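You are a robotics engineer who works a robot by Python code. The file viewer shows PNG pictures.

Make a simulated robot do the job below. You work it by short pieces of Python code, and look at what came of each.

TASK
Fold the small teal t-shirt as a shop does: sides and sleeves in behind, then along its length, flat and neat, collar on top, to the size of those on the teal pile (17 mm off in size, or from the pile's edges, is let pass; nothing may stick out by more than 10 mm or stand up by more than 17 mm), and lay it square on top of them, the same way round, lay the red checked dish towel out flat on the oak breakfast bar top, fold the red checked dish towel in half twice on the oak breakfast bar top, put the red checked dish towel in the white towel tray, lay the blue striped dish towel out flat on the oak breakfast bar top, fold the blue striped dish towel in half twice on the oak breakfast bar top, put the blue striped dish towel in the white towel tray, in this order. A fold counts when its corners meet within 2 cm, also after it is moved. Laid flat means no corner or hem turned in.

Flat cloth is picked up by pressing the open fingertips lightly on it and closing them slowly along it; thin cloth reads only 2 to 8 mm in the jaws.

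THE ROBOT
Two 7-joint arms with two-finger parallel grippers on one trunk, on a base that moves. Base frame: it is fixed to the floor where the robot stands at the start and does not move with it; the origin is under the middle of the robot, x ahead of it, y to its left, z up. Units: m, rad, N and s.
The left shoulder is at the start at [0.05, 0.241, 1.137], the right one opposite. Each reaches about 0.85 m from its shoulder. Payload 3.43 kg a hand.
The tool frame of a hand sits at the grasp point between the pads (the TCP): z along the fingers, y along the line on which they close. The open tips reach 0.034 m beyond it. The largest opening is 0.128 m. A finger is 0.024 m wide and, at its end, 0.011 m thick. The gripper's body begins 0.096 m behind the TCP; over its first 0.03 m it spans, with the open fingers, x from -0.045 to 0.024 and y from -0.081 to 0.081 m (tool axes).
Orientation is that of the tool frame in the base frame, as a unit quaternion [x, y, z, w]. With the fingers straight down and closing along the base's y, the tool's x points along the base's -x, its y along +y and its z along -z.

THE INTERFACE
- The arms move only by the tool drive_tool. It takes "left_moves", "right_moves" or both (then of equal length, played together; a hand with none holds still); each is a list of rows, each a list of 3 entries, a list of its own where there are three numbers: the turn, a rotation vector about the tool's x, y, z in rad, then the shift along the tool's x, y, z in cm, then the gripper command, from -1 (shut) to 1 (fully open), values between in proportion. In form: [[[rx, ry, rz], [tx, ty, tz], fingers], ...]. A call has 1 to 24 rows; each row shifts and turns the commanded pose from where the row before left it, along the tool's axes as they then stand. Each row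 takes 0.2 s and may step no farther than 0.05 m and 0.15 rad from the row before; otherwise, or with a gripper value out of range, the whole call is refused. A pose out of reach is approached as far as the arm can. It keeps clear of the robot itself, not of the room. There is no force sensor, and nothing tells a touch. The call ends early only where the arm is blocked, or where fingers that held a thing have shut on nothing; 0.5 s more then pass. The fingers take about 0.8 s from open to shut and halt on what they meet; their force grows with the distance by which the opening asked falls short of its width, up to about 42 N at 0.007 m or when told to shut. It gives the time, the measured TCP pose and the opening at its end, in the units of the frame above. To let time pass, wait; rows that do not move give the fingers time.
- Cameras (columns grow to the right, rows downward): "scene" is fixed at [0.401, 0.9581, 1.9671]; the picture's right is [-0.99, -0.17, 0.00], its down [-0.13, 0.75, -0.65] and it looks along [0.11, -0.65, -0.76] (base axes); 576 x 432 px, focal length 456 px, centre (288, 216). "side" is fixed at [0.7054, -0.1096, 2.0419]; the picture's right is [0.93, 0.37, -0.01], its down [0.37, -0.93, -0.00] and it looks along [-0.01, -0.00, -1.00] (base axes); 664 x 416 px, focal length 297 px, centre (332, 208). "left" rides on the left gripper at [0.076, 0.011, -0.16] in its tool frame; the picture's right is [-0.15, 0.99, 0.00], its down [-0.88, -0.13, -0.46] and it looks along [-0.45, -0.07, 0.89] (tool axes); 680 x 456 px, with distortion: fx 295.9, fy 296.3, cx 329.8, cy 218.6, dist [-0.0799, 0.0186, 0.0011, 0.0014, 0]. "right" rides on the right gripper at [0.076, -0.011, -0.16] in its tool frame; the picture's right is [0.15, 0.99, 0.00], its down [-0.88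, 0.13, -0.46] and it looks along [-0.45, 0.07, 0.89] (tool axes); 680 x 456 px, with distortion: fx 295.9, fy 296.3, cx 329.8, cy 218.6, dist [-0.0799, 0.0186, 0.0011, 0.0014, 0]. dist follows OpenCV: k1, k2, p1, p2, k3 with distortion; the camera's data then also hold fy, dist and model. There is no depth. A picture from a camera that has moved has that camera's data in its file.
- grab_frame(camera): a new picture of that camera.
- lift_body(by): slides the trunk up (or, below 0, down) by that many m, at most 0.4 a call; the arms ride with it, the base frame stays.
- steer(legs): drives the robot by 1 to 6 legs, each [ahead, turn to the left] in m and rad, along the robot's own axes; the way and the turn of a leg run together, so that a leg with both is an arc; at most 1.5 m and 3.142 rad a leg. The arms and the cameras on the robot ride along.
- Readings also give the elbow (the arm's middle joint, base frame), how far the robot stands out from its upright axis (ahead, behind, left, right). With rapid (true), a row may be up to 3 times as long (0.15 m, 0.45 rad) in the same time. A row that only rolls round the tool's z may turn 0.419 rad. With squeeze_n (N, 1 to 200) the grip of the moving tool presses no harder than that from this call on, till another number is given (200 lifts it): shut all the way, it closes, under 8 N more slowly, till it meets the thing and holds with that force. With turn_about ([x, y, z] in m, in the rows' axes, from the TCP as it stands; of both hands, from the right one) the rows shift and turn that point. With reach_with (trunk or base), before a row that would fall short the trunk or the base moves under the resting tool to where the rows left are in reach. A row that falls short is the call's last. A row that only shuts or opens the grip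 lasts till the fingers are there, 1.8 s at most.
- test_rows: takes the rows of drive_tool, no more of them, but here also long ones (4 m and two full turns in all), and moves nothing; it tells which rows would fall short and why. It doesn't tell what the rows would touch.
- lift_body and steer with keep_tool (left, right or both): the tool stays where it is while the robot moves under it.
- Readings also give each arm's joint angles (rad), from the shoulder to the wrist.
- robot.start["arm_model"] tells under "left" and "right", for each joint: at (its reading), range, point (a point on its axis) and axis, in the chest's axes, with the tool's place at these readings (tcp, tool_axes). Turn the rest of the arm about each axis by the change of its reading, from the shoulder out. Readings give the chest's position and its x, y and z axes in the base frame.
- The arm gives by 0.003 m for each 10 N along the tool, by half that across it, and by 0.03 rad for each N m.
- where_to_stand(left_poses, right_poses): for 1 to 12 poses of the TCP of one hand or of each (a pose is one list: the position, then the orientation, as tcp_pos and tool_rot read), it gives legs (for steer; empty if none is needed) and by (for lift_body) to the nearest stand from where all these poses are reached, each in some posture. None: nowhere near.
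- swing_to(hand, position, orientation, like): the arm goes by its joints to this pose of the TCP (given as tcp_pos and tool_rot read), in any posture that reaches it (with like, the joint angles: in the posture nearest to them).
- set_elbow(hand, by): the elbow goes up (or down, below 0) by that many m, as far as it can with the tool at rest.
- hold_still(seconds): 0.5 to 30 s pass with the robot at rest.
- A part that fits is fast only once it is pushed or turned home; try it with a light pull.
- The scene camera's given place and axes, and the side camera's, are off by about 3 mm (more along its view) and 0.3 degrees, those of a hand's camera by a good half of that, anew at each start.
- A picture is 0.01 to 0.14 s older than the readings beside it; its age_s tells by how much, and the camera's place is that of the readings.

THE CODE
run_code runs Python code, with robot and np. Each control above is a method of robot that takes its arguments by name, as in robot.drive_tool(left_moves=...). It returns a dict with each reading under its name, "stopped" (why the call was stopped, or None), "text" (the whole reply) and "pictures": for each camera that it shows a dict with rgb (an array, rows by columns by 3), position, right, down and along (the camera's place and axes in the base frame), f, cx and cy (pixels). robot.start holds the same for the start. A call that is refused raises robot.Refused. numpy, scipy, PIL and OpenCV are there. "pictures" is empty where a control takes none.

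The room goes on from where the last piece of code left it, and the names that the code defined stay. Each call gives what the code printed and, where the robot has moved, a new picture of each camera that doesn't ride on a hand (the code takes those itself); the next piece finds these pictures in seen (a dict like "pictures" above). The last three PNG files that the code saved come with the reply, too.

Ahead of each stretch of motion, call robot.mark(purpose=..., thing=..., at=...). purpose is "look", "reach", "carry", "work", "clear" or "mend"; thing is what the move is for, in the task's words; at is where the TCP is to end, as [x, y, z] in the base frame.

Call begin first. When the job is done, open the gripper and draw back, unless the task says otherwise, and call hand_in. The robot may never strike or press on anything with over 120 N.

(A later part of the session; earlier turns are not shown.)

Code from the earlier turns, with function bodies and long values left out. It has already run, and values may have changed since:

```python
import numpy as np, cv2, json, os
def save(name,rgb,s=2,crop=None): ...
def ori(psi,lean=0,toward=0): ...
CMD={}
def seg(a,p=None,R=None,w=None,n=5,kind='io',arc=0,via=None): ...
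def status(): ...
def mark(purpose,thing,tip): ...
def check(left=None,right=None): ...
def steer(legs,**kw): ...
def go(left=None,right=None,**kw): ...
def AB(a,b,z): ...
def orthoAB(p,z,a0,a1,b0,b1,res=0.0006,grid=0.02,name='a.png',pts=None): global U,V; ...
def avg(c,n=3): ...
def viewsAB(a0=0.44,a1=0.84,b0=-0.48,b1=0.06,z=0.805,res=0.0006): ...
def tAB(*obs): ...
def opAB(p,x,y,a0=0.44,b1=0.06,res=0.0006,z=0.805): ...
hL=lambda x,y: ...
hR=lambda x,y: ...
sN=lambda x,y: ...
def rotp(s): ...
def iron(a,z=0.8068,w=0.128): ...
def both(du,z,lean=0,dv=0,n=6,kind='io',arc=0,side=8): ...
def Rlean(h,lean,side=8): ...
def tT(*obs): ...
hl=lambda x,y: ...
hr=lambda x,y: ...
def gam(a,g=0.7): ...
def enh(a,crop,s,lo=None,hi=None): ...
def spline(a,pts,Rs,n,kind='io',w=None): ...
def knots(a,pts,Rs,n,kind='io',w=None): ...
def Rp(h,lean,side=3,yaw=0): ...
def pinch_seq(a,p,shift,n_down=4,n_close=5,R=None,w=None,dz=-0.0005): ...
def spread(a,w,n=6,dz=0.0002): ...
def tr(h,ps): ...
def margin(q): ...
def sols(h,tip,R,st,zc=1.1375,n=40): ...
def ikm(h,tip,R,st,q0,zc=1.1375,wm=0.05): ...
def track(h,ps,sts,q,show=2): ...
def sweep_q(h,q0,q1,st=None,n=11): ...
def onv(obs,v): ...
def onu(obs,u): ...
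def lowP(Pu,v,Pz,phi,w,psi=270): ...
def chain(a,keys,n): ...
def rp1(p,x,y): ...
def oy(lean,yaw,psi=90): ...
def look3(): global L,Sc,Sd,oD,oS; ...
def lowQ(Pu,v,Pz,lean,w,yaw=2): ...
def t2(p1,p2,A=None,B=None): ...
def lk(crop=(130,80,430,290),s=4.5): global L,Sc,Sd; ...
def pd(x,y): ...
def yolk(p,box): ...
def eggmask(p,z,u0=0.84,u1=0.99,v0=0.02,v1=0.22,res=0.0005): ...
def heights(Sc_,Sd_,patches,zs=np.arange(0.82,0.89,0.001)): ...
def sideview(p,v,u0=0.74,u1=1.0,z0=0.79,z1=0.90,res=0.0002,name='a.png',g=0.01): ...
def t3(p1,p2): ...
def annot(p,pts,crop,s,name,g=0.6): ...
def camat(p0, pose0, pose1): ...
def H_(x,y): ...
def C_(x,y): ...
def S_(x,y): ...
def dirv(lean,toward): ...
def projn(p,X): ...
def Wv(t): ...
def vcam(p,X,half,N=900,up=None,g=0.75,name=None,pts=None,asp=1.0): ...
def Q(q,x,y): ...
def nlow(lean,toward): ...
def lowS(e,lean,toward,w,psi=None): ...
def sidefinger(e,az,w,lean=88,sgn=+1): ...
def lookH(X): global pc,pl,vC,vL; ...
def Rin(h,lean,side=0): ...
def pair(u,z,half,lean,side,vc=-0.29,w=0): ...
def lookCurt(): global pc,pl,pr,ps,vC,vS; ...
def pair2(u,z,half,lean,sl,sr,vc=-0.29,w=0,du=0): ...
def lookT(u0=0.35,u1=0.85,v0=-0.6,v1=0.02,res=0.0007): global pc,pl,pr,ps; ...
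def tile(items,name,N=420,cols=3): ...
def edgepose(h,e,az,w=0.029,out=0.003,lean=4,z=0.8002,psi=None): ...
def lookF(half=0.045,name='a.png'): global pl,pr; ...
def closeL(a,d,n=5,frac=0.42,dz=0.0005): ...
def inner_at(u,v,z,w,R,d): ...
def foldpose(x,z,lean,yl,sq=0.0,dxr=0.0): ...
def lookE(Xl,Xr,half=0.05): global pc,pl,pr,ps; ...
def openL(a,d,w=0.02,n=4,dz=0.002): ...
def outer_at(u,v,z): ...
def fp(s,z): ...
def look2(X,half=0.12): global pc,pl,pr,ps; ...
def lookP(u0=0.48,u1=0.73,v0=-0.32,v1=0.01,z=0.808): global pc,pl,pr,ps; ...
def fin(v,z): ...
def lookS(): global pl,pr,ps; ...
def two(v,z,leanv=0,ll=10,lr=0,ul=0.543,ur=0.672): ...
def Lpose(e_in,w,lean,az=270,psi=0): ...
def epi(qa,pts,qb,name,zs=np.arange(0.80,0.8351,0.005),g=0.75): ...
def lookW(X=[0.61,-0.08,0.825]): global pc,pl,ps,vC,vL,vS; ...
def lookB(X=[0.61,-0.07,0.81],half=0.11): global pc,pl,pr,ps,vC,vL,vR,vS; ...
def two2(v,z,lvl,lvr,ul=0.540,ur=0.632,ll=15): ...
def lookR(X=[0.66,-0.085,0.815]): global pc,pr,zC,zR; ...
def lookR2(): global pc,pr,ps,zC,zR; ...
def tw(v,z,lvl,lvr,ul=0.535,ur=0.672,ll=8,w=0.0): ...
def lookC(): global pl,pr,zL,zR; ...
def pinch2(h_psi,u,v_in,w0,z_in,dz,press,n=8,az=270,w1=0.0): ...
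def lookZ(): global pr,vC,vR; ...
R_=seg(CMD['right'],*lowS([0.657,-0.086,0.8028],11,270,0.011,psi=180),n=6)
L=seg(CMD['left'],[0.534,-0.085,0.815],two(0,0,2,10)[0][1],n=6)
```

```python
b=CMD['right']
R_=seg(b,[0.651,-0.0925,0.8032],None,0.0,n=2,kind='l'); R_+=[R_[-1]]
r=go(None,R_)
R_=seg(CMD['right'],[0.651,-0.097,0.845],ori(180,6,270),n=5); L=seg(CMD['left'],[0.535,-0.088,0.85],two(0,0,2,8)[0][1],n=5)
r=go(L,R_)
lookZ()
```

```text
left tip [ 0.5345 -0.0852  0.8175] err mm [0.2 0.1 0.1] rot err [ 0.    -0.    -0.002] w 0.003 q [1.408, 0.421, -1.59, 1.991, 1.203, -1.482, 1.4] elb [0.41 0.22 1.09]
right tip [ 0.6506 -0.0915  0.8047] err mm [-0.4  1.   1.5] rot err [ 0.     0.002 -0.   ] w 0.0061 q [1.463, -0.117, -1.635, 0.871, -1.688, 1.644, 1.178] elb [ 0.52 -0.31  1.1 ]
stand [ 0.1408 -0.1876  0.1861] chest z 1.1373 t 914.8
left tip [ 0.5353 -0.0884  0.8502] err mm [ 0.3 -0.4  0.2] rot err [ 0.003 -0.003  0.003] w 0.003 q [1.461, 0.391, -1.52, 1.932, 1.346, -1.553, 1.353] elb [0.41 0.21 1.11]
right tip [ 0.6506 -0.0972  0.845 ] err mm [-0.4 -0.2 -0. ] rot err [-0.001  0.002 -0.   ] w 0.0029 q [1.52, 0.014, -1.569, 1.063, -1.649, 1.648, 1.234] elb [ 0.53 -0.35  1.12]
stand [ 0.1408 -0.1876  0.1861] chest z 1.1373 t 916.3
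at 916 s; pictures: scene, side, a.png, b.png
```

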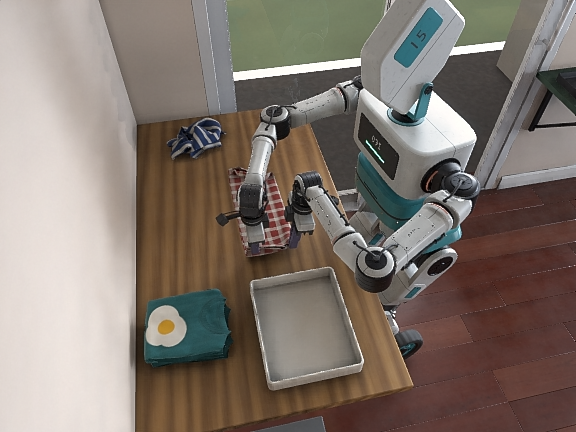

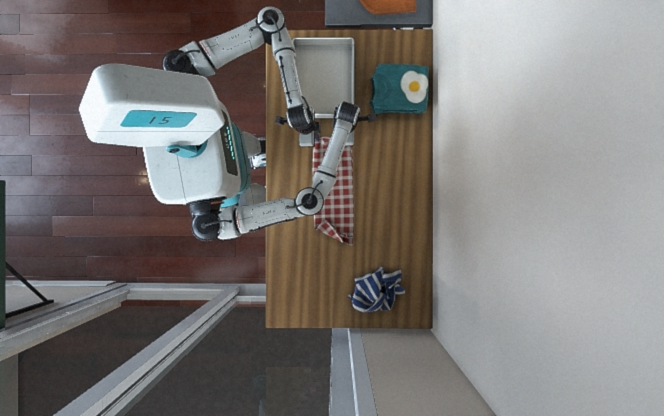

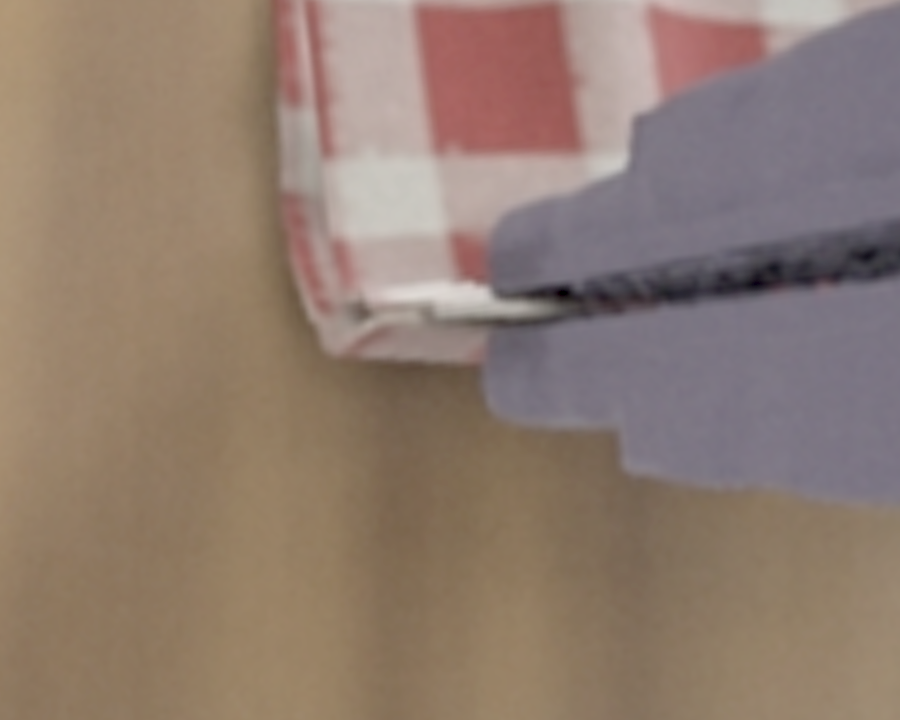

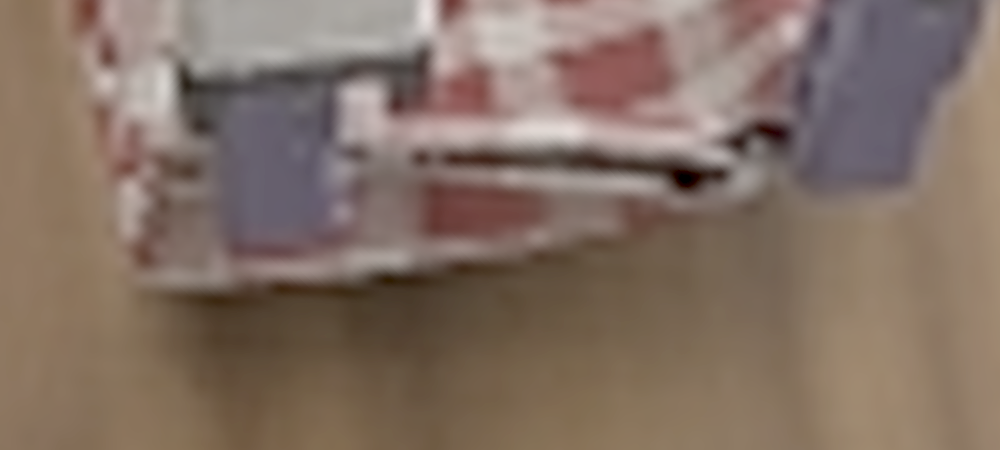

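```python
def tw(v,z,lvl,lvr,ul=0.538,ur=0.649,ll=8,w=0.0,dv=0.008):
    l=two(v,z,lvl,ll,0,ul,ur)[0]; r_=two(v-dv,z,lvr,ll,0,ul,ur)[1]
    return (l[0],l[1],w),(r_[0],r_[1],w)
path=[(-0.12,0.95,6,-4),(-0.15,1.08,10,-16),(-0.15,1.19,14,-28),(-0.13,1.255,16,-34),(-0.115,1.285,16,-36)]
PP=[tw(*p) for p in path]
L=knots(CMD['left'],[p[0][0] for p in PP],[p[0][1] for p in PP],18)
R_=knots(CMD['right'],[p[1][0] for p in PP],[p[1][1] for p in PP],18)
t=check(L,R_);print(t)
if 'every row' in t:
    mark('mend','red checked dish towel',L[-1][0])
    r=go(L,R_)
    pc=avg('scene',12); pr=avg('right',4); pl=avg('left',4)
    vcam(pc,[0.6,-0.12,1.05],0.16,700,name='a.png',g=0.65,asp=1.4)
    vcam(pc,[0.6,-0.12,0.87],0.11,900,name='b.png',g=0.65,asp=0.7)
    save('c.png',np.hstack([gam(pl['rgb'],0.8),gam(pr['rgb'],0.8)])[:330],1.15)
```

```text
every row is in reach
left tip [ 0.5377 -0.1154  1.2845] err mm [-0.3 -0.4 -0.5] rot err [ 0.004  0.    -0.004] w 0.003 q [2.316, 0.19, -1.304, 1.037, 2.168, -1.927, 0.977] elb [0.35 0.14 1.35]
right tip [ 0.649  -0.123   1.2845] err mm [-0.   0.  -0.5] rot err [-0.005  0.    -0.003] w 0.0027 q [2.058, 0.262, -1.03, 0.853, -1.222, 1.84, 1.107] elb [ 0.5  -0.43  1.29]
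stand [ 0.1408 -0.1876  0.1861] chest z 1.1374 t 920.3
at 922 s; pictures: scene, side, a.png, b.png, c.png
```

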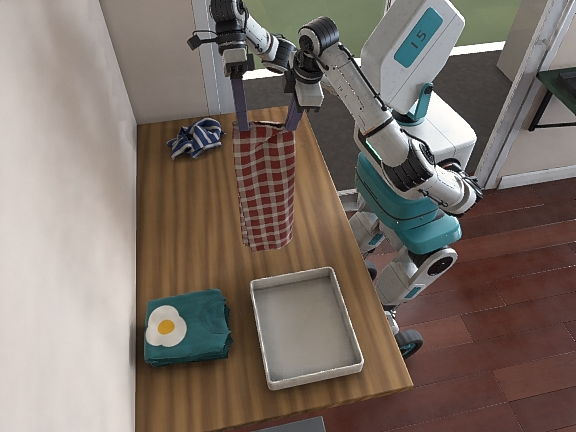

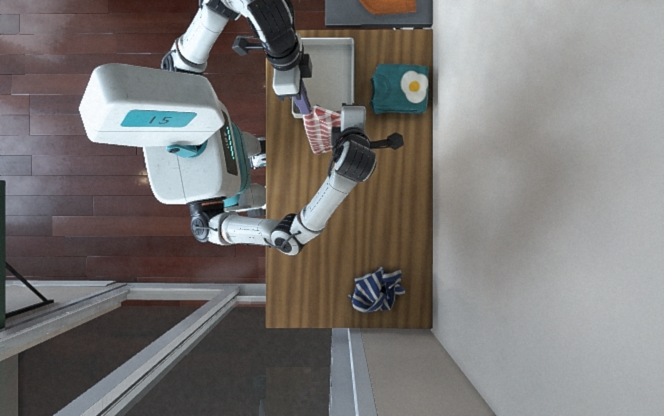

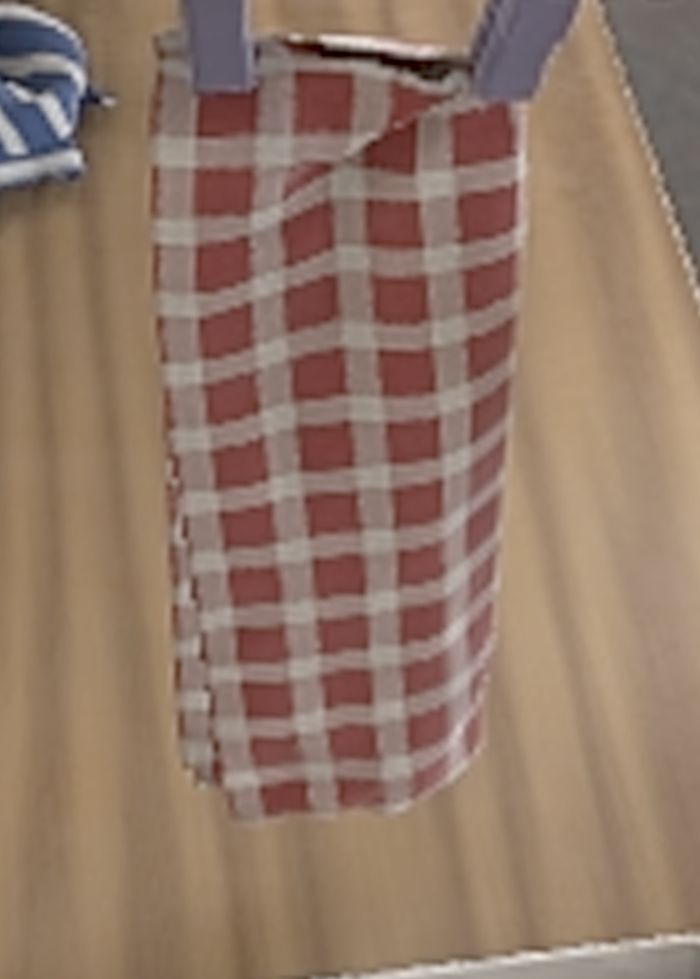

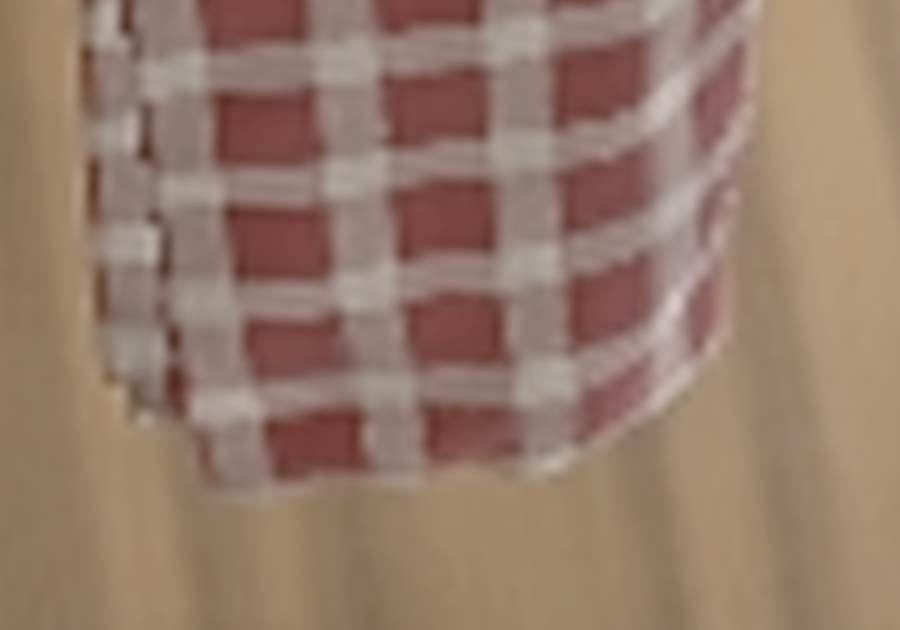

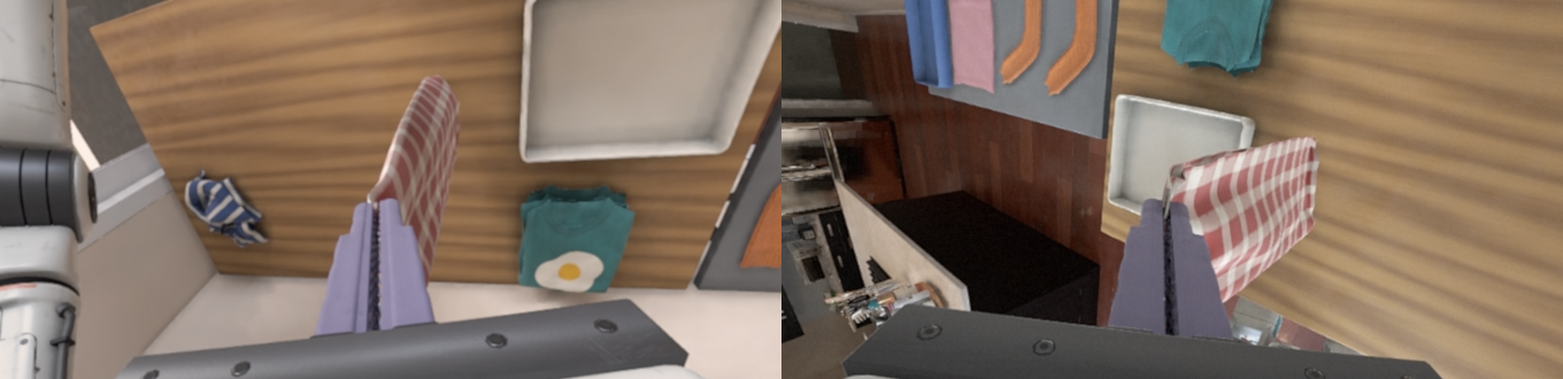

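```python
pr=avg('right',10); pl=avg('left',8); ps=avg('side',12)
zR=vcam(pr,[0.61,-0.13,0.86],0.11,1000,name='a.png',g=0.7,up=[0,1,0],asp=0.7)
zL=vcam(pl,[0.6,-0.12,0.86],0.11,900,name='b.png',g=0.7,up=[0,-1,0],asp=0.7)
zS=vcam(ps,[0.6,-0.12,0.86],0.13,900,name='c.png',g=0.7,up=[0,1,0],asp=0.7)
```

```text
at 922 s; pictures: a.png, b.png, c.png
```

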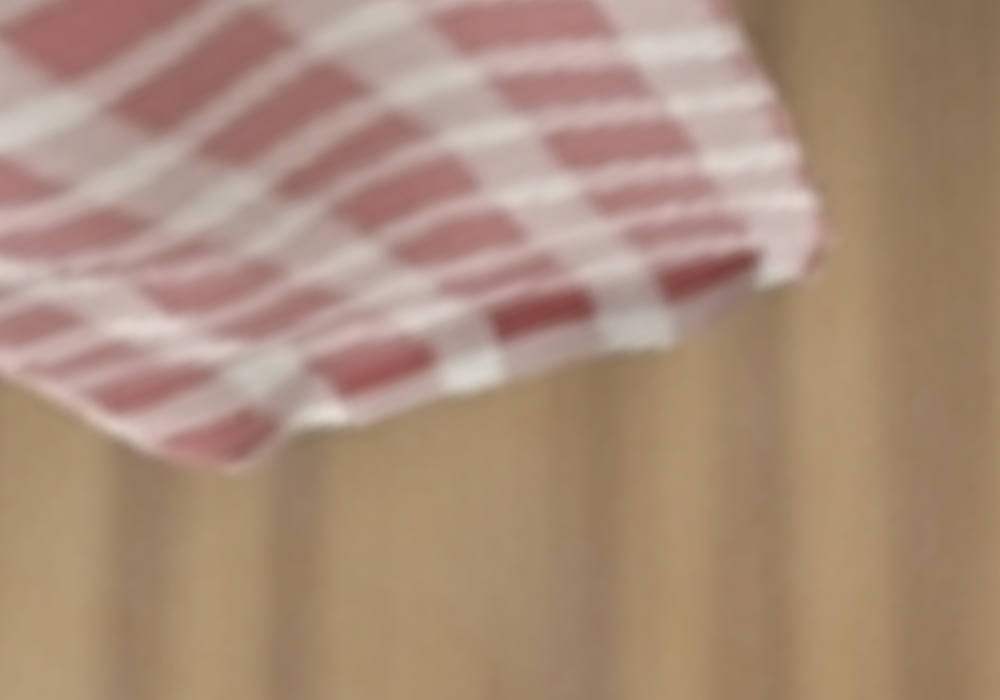

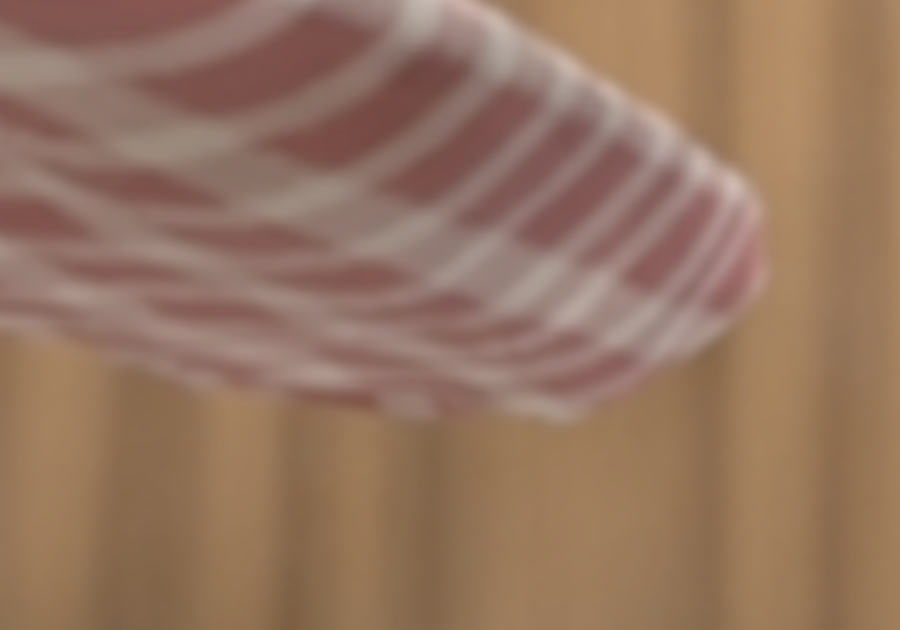

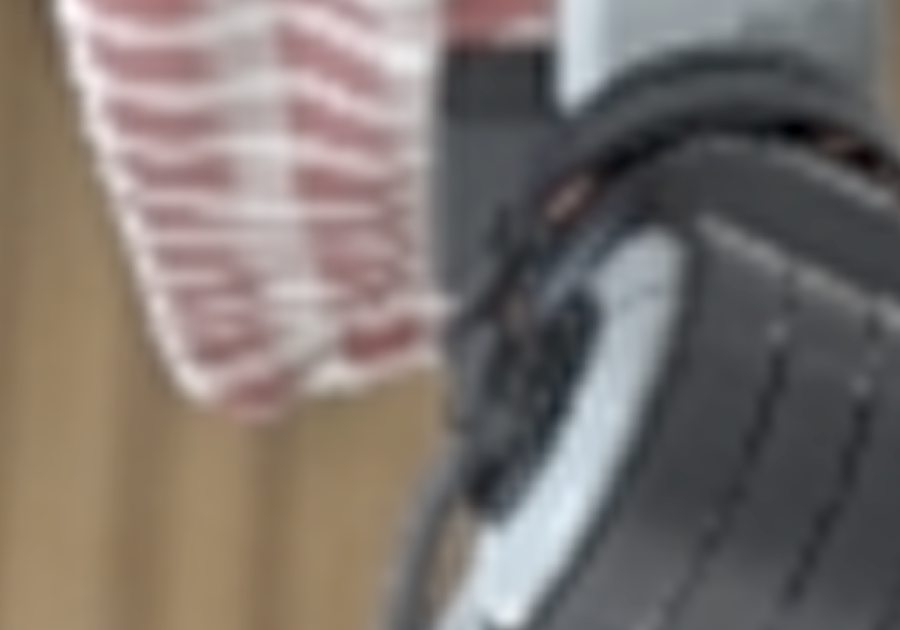

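```python
mark('work','red checked dish towel',[0.538,-0.32,1.262])
steer([[0,-0.29]])
status()
path=[(-0.325,1.268,22,-24),(-0.275,1.225,20,-20),(-0.215,1.185,16,-20),(-0.15,1.13,12,-22),(-0.085,1.065,6,-24),(-0.04,1.005,0,-26),(-0.06,0.955,-4,-22),(-0.13,0.91,-6,-16),(-0.2,0.87,-6,-12),(-0.27,0.812,-6,-12)]
PP=[tw(*p,dv=0.0) for p in path]
print(check([p[0] for p in PP],[p[1] for p in PP]))
```

```text
left tip [ 0.5429 -0.2336  1.2845] err mm [0. 0. 0.] rot err [0. 0. 0.] w 0.0029 q [2.313, 0.192, -1.302, 1.037, 2.168, -1.923, 0.979] elb [0.44 0.06 1.35]
right tip [ 0.6472 -0.2726  1.2845] err mm [0. 0. 0.] rot err [0. 0. 0.] w 0.0027 q [2.054, 0.267, -1.026, 0.86, -1.222, 1.834, 1.105] elb [ 0.42 -0.53  1.29]
stand [ 0.1383 -0.1927 -0.1079] chest z 1.1374 t 923.5
right hand would fall short: row 1 (row 1: joint 6 at its end (1 is at the shoulder); short by 0.011 m and 0.087 rad; another posture of the arm reaches the last pose; with reach_with the robot looks for a place from which the rows are in reach)
at 924 s; pictures: scene, side
```

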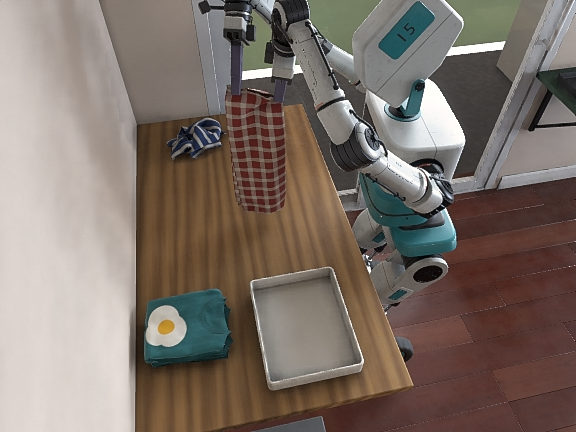

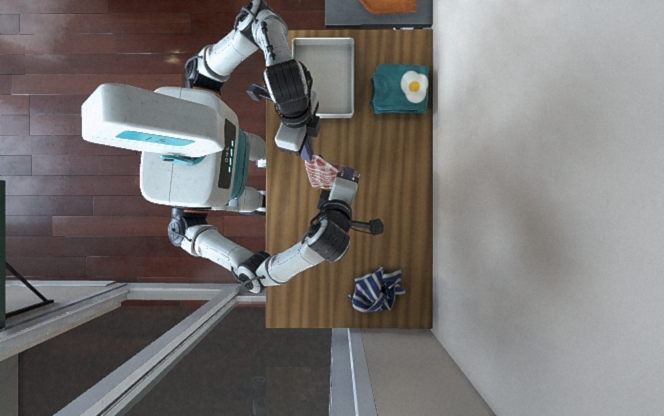

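```python
path=[(-0.325,1.268,22,-36),(-0.275,1.225,20,-32),(-0.215,1.185,16,-30),(-0.15,1.13,12,-28),(-0.085,1.065,6,-28),(-0.04,1.005,0,-30),(-0.06,0.955,-4,-26),(-0.13,0.91,-6,-18),(-0.2,0.87,-6,-12),(-0.27,0.812,-6,-12)]
PP=[tw(*p,dv=0.0) for p in path]
print(check([p[0] for p in PP],[p[1] for p in PP]))
pc=avg('scene',8); pr=avg('right',5); ps=avg('side',5)
zC=vcam(pc,[0.6,-0.25,0.87],0.11,900,name='a.png',g=0.65,asp=0.7)
zR=vcam(pr,[0.6,-0.26,0.86],0.11,900,name='b.png',g=0.7,up=[0,1,0],asp=0.7)
```

```text
every row is in reach
at 927 s; pictures: scene, side, a.png, b.png
```

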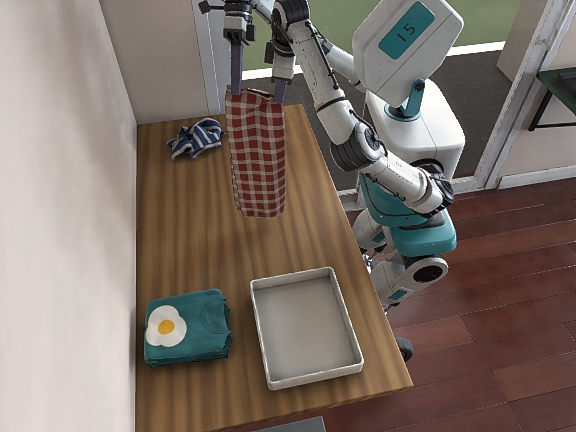

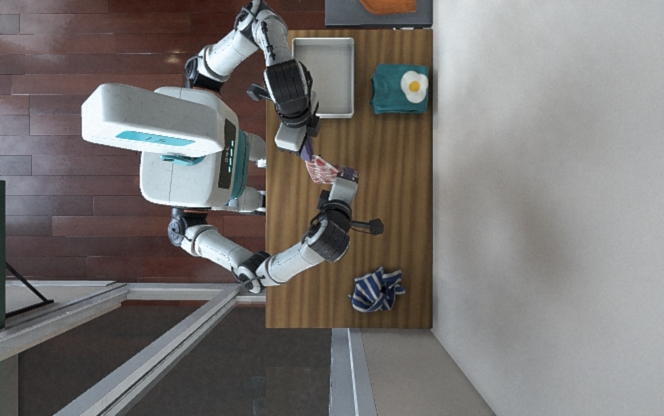

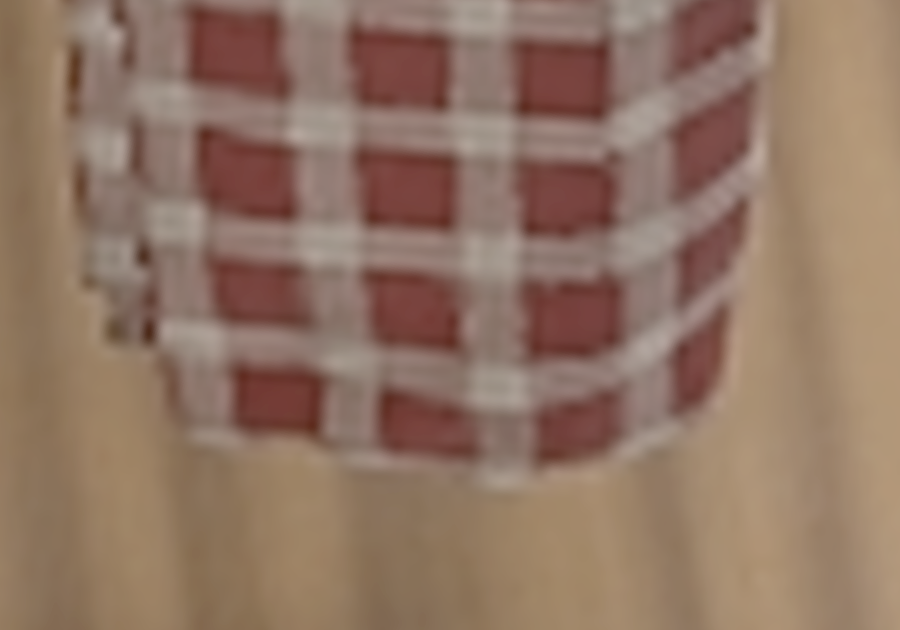

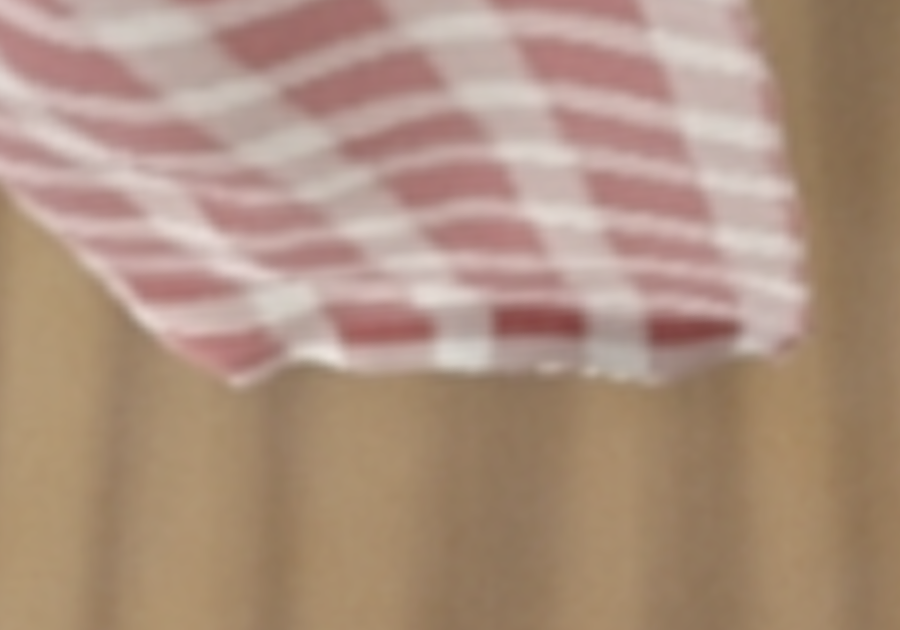

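```python
p0=tw(-0.36,1.275,27,-36,dv=0.0)
L=seg(CMD['left'],*p0[0],n=8); R_=seg(CMD['right'],*p0[1],n=8)
path=[(-0.33,1.245,25,-34),(-0.275,1.21,21,-32),(-0.21,1.18,16,-30),(-0.145,1.13,12,-28),(-0.085,1.065,6,-28),(-0.045,1.005,0,-30)]
PP=[tw(*p,dv=0.0) for p in path]
L2=knots(L[-1],[p[0][0] for p in PP],[p[0][1] for p in PP],22)
R2=knots(R_[-1],[p[1][0] for p in PP],[p[1][1] for p in PP],22)
t=check(L+L2,R_+R2);print(t)
if 'every row' in t:
    mark('work','red checked dish towel',L2[-1][0])
    r=go(L+L2,R_+R2)
    lookT(0.42,0.82,-0.42,0.06,0.0006)
```

```text
every row is in reach
left tip [ 0.5377 -0.0449  1.0048] err mm [-0.3  0.1 -0.2] rot err [-0.003 -0.001  0.002] w 0.0029 q [2.012, 0.864, -1.585, 2.136, 1.85, -1.658, 1.388] elb [0.43 0.25 1.23]
right tip [ 0.6484 -0.0449  1.0044] err mm [-0.6  0.1 -0.6] rot err [-0.002 -0.     0.   ] w 0.0027 q [2.037, -0.162, -2.037, 0.969, -0.503, 1.058, 0.74] elb [ 0.44 -0.4   1.27]
stand [ 0.1383 -0.1927 -0.1079] chest z 1.1374 t 935.0
at 935 s; pictures: scene, side, a.png, b.png, c.png
```

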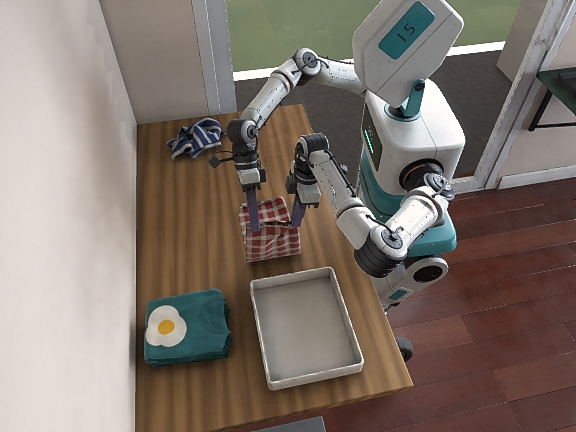

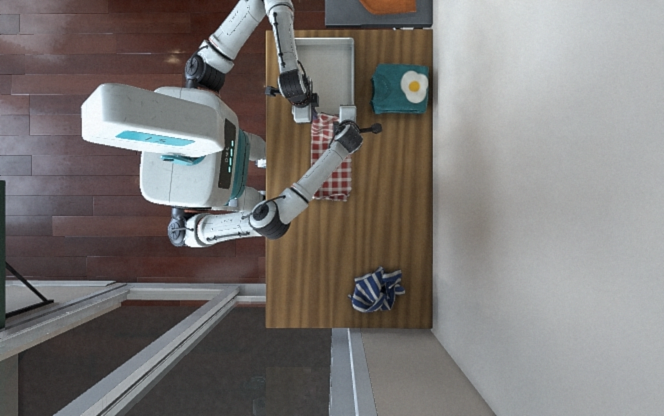

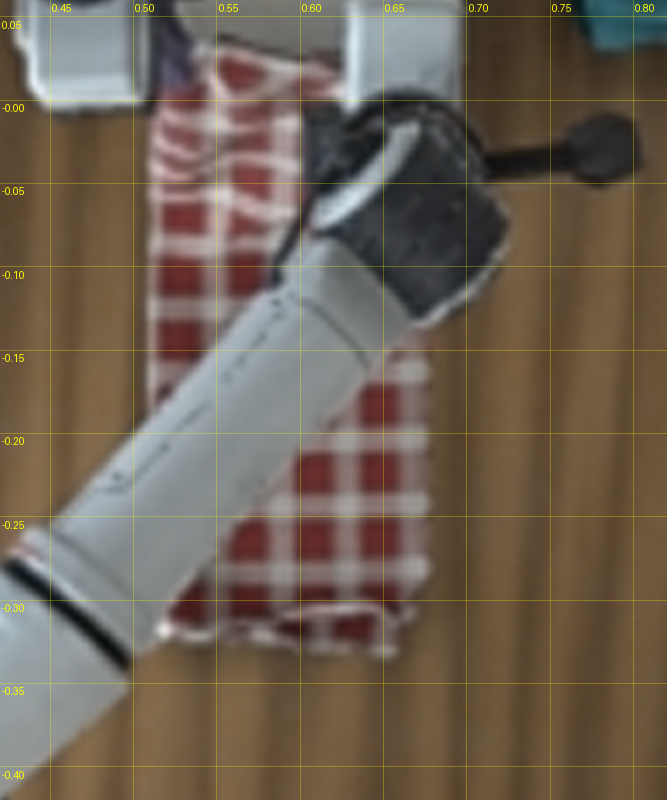

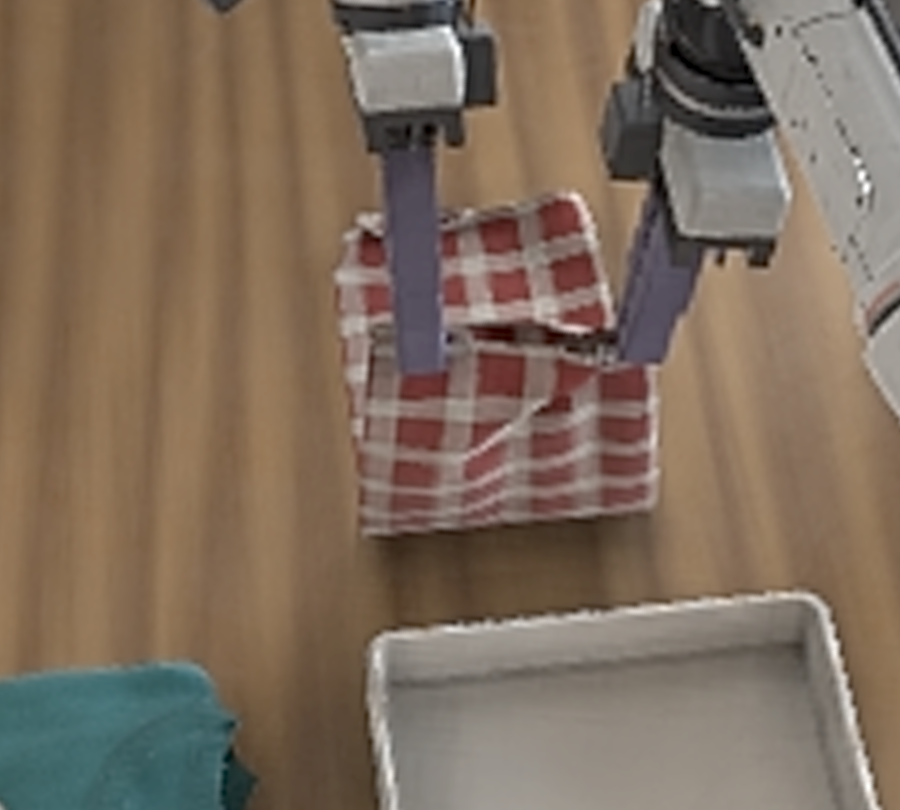

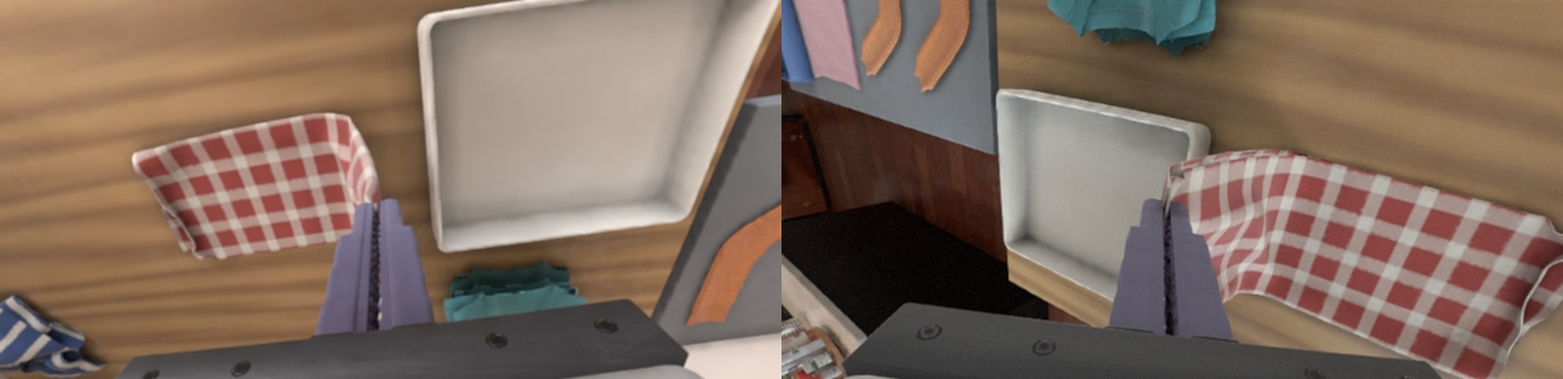

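```python
status()
pr=avg('right',8); pl=avg('left',8); ps=avg('side',10); pc=avg('scene',10)
X=[0.6,-0.305,0.81]
zR=vcam(pr,X,0.11,1000,name='a.png',g=0.7,up=[0,-1,0],asp=0.5)
zL=vcam(pl,X,0.11,1000,name='b.png',g=0.7,up=[0,-1,0],asp=0.5)
zS=vcam(ps,X,0.11,1000,name='c.png',g=0.65,up=[0,-1,0],asp=0.5)
```

```text
left tip [ 0.5377 -0.0449  1.0048] err mm [-0.3  0.1 -0.2] rot err [-0.003 -0.001  0.002] w 0.0029 q [2.012, 0.864, -1.585, 2.136, 1.85, -1.658, 1.388] elb [0.43 0.25 1.23]
right tip [ 0.6484 -0.0449  1.0044] err mm [-0.6  0.1 -0.6] rot err [-0.002 -0.     0.   ] w 0.0027 q [2.037, -0.162, -2.037, 0.969, -0.503, 1.058, 0.74] elb [ 0.44 -0.4   1.27]
stand [ 0.1383 -0.1927 -0.1079] chest z 1.1374 t 935.0
at 935 s; pictures: a.png, b.png, c.png
```

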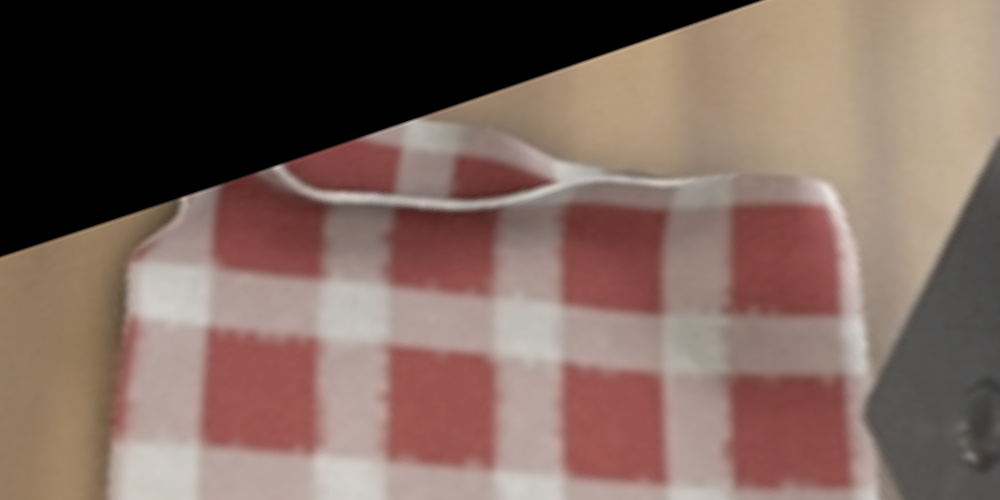

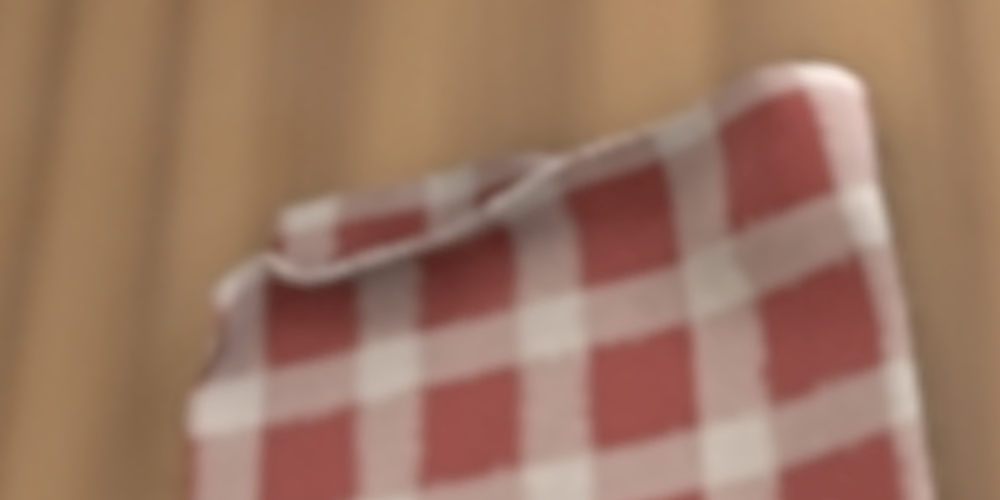

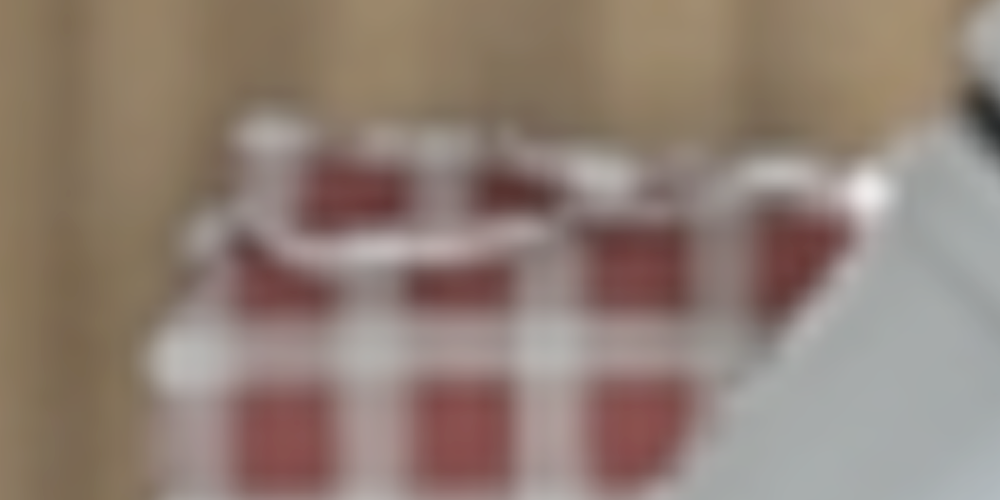

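```python
zC=vcam(pc,X,0.11,1000,name='a.png',g=0.65,asp=0.5)
print('p3 corner',tT(Q(zL,215,297),Q(zS,185,238)))
print('p4 corner',tT(Q(zL,278,212),Q(zS,238,122)))
print('p3 hem .63',tT(Q(zL,385,258),Q(zR,360,200)))
print('p3 hem .59',tT(Q(zL,530,185),Q(zR,530,192)))
print('p4 hem .613',tT(Q(zL,450,175),Q(zR,430,122)))
print('crease corner',tT(Q(zL,850,72),Q(zR,828,183)))
print('s1 crease',tT(Q(zL,880,215),Q(zR,865,345)))
print('s1 far',tT(Q(zL,188,415),Q(zR,130,285)))
print('s1 .63',tT(Q(zL,388,372),Q(zR,355,308)))
print('s1 .55',tT(Q(zL,720,278),Q(zR,697,340)))
vcam(pr,[0.665,-0.15,0.83],0.17,1000,name='b.png',g=0.7,up=[1,0,0],asp=0.45)
vcam(pl,[0.53,-0.15,0.83],0.19,1000,name='c.png',g=0.7,up=[-1,0,0],asp=0.6);
```

```text
p3 corner (array([ 0.6692, -0.3078,  0.8145]), [0.0002, 0.0002])
p4 corner (array([ 0.658 , -0.3329,  0.8075]), [0.0004, 0.0004])
p3 hem .63 (array([ 0.6309, -0.3144,  0.8049]), [0.0003, 0.0003])
p3 hem .59 (array([ 0.5928, -0.3205,  0.8098]), [0.0001, 0.0001])
p4 hem .613 (array([ 0.6153, -0.3356,  0.8038]), [0.0016, 0.0016])
crease corner (array([ 0.5183, -0.3322,  0.8094]), [0.0022, 0.0022])
s1 crease (array([ 0.5143, -0.2902,  0.8143]), [0.0016, 0.0016])
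s1 far (array([ 0.6797, -0.2858,  0.8054]), [0.0018, 0.0018])
s1 .63 (array([ 0.631 , -0.2884,  0.8012]), [0.0022, 0.0022])
s1 .55 (array([ 0.5517, -0.2903,  0.8045]), [0.0016, 0.0016])
at 935 s; pictures: a.png, b.png, c.png
```

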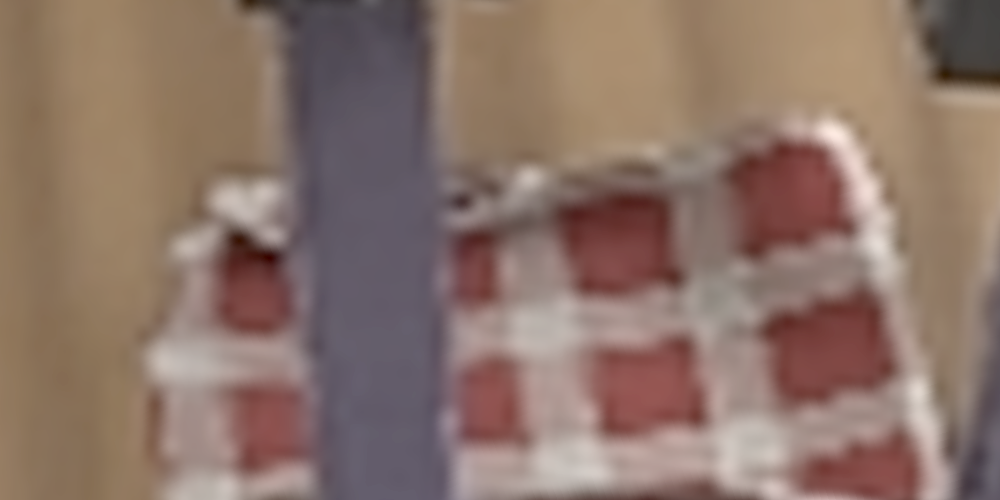

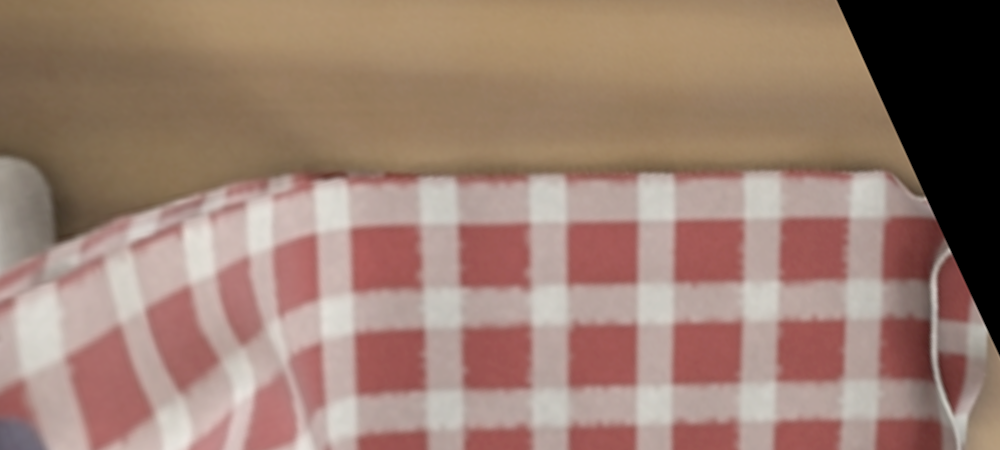

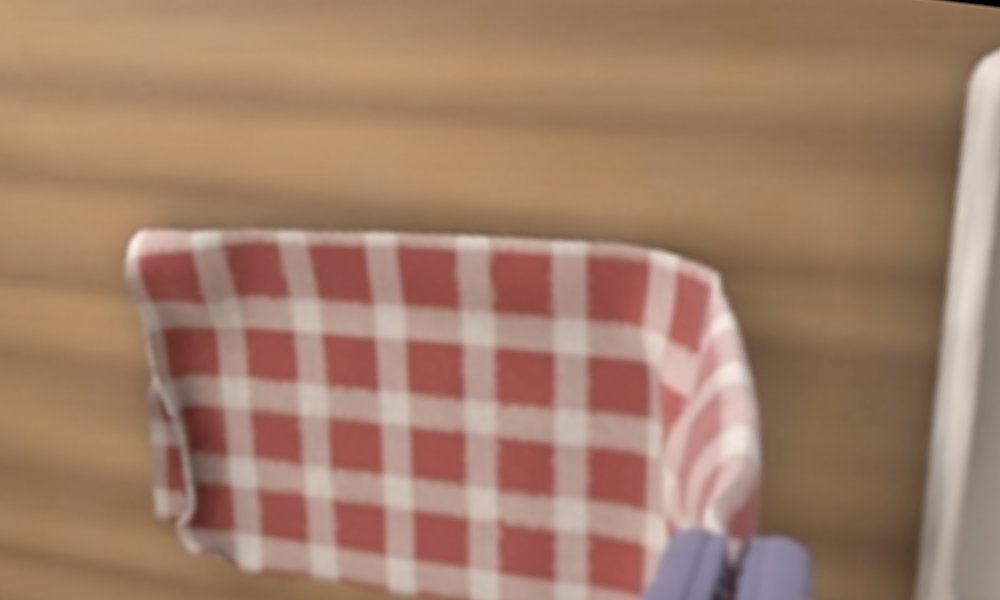

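```python
G=CMD['right'][0]
a1=vcam(pr,G+np.array([0.02,0,-0.012]),0.045,900,name='a.png',g=0.6)
a2=vcam(pl,CMD['left'][0]+np.array([-0.005,0,-0.01]),0.04,800,name='b.png',g=0.65)
a3=vcam(avg('scene',16),[0.6,-0.045,0.985],0.1,1000,name='c.png',g=0.6,asp=0.6)
```

```text
at 935 s; pictures: a.png, b.png, c.png
```

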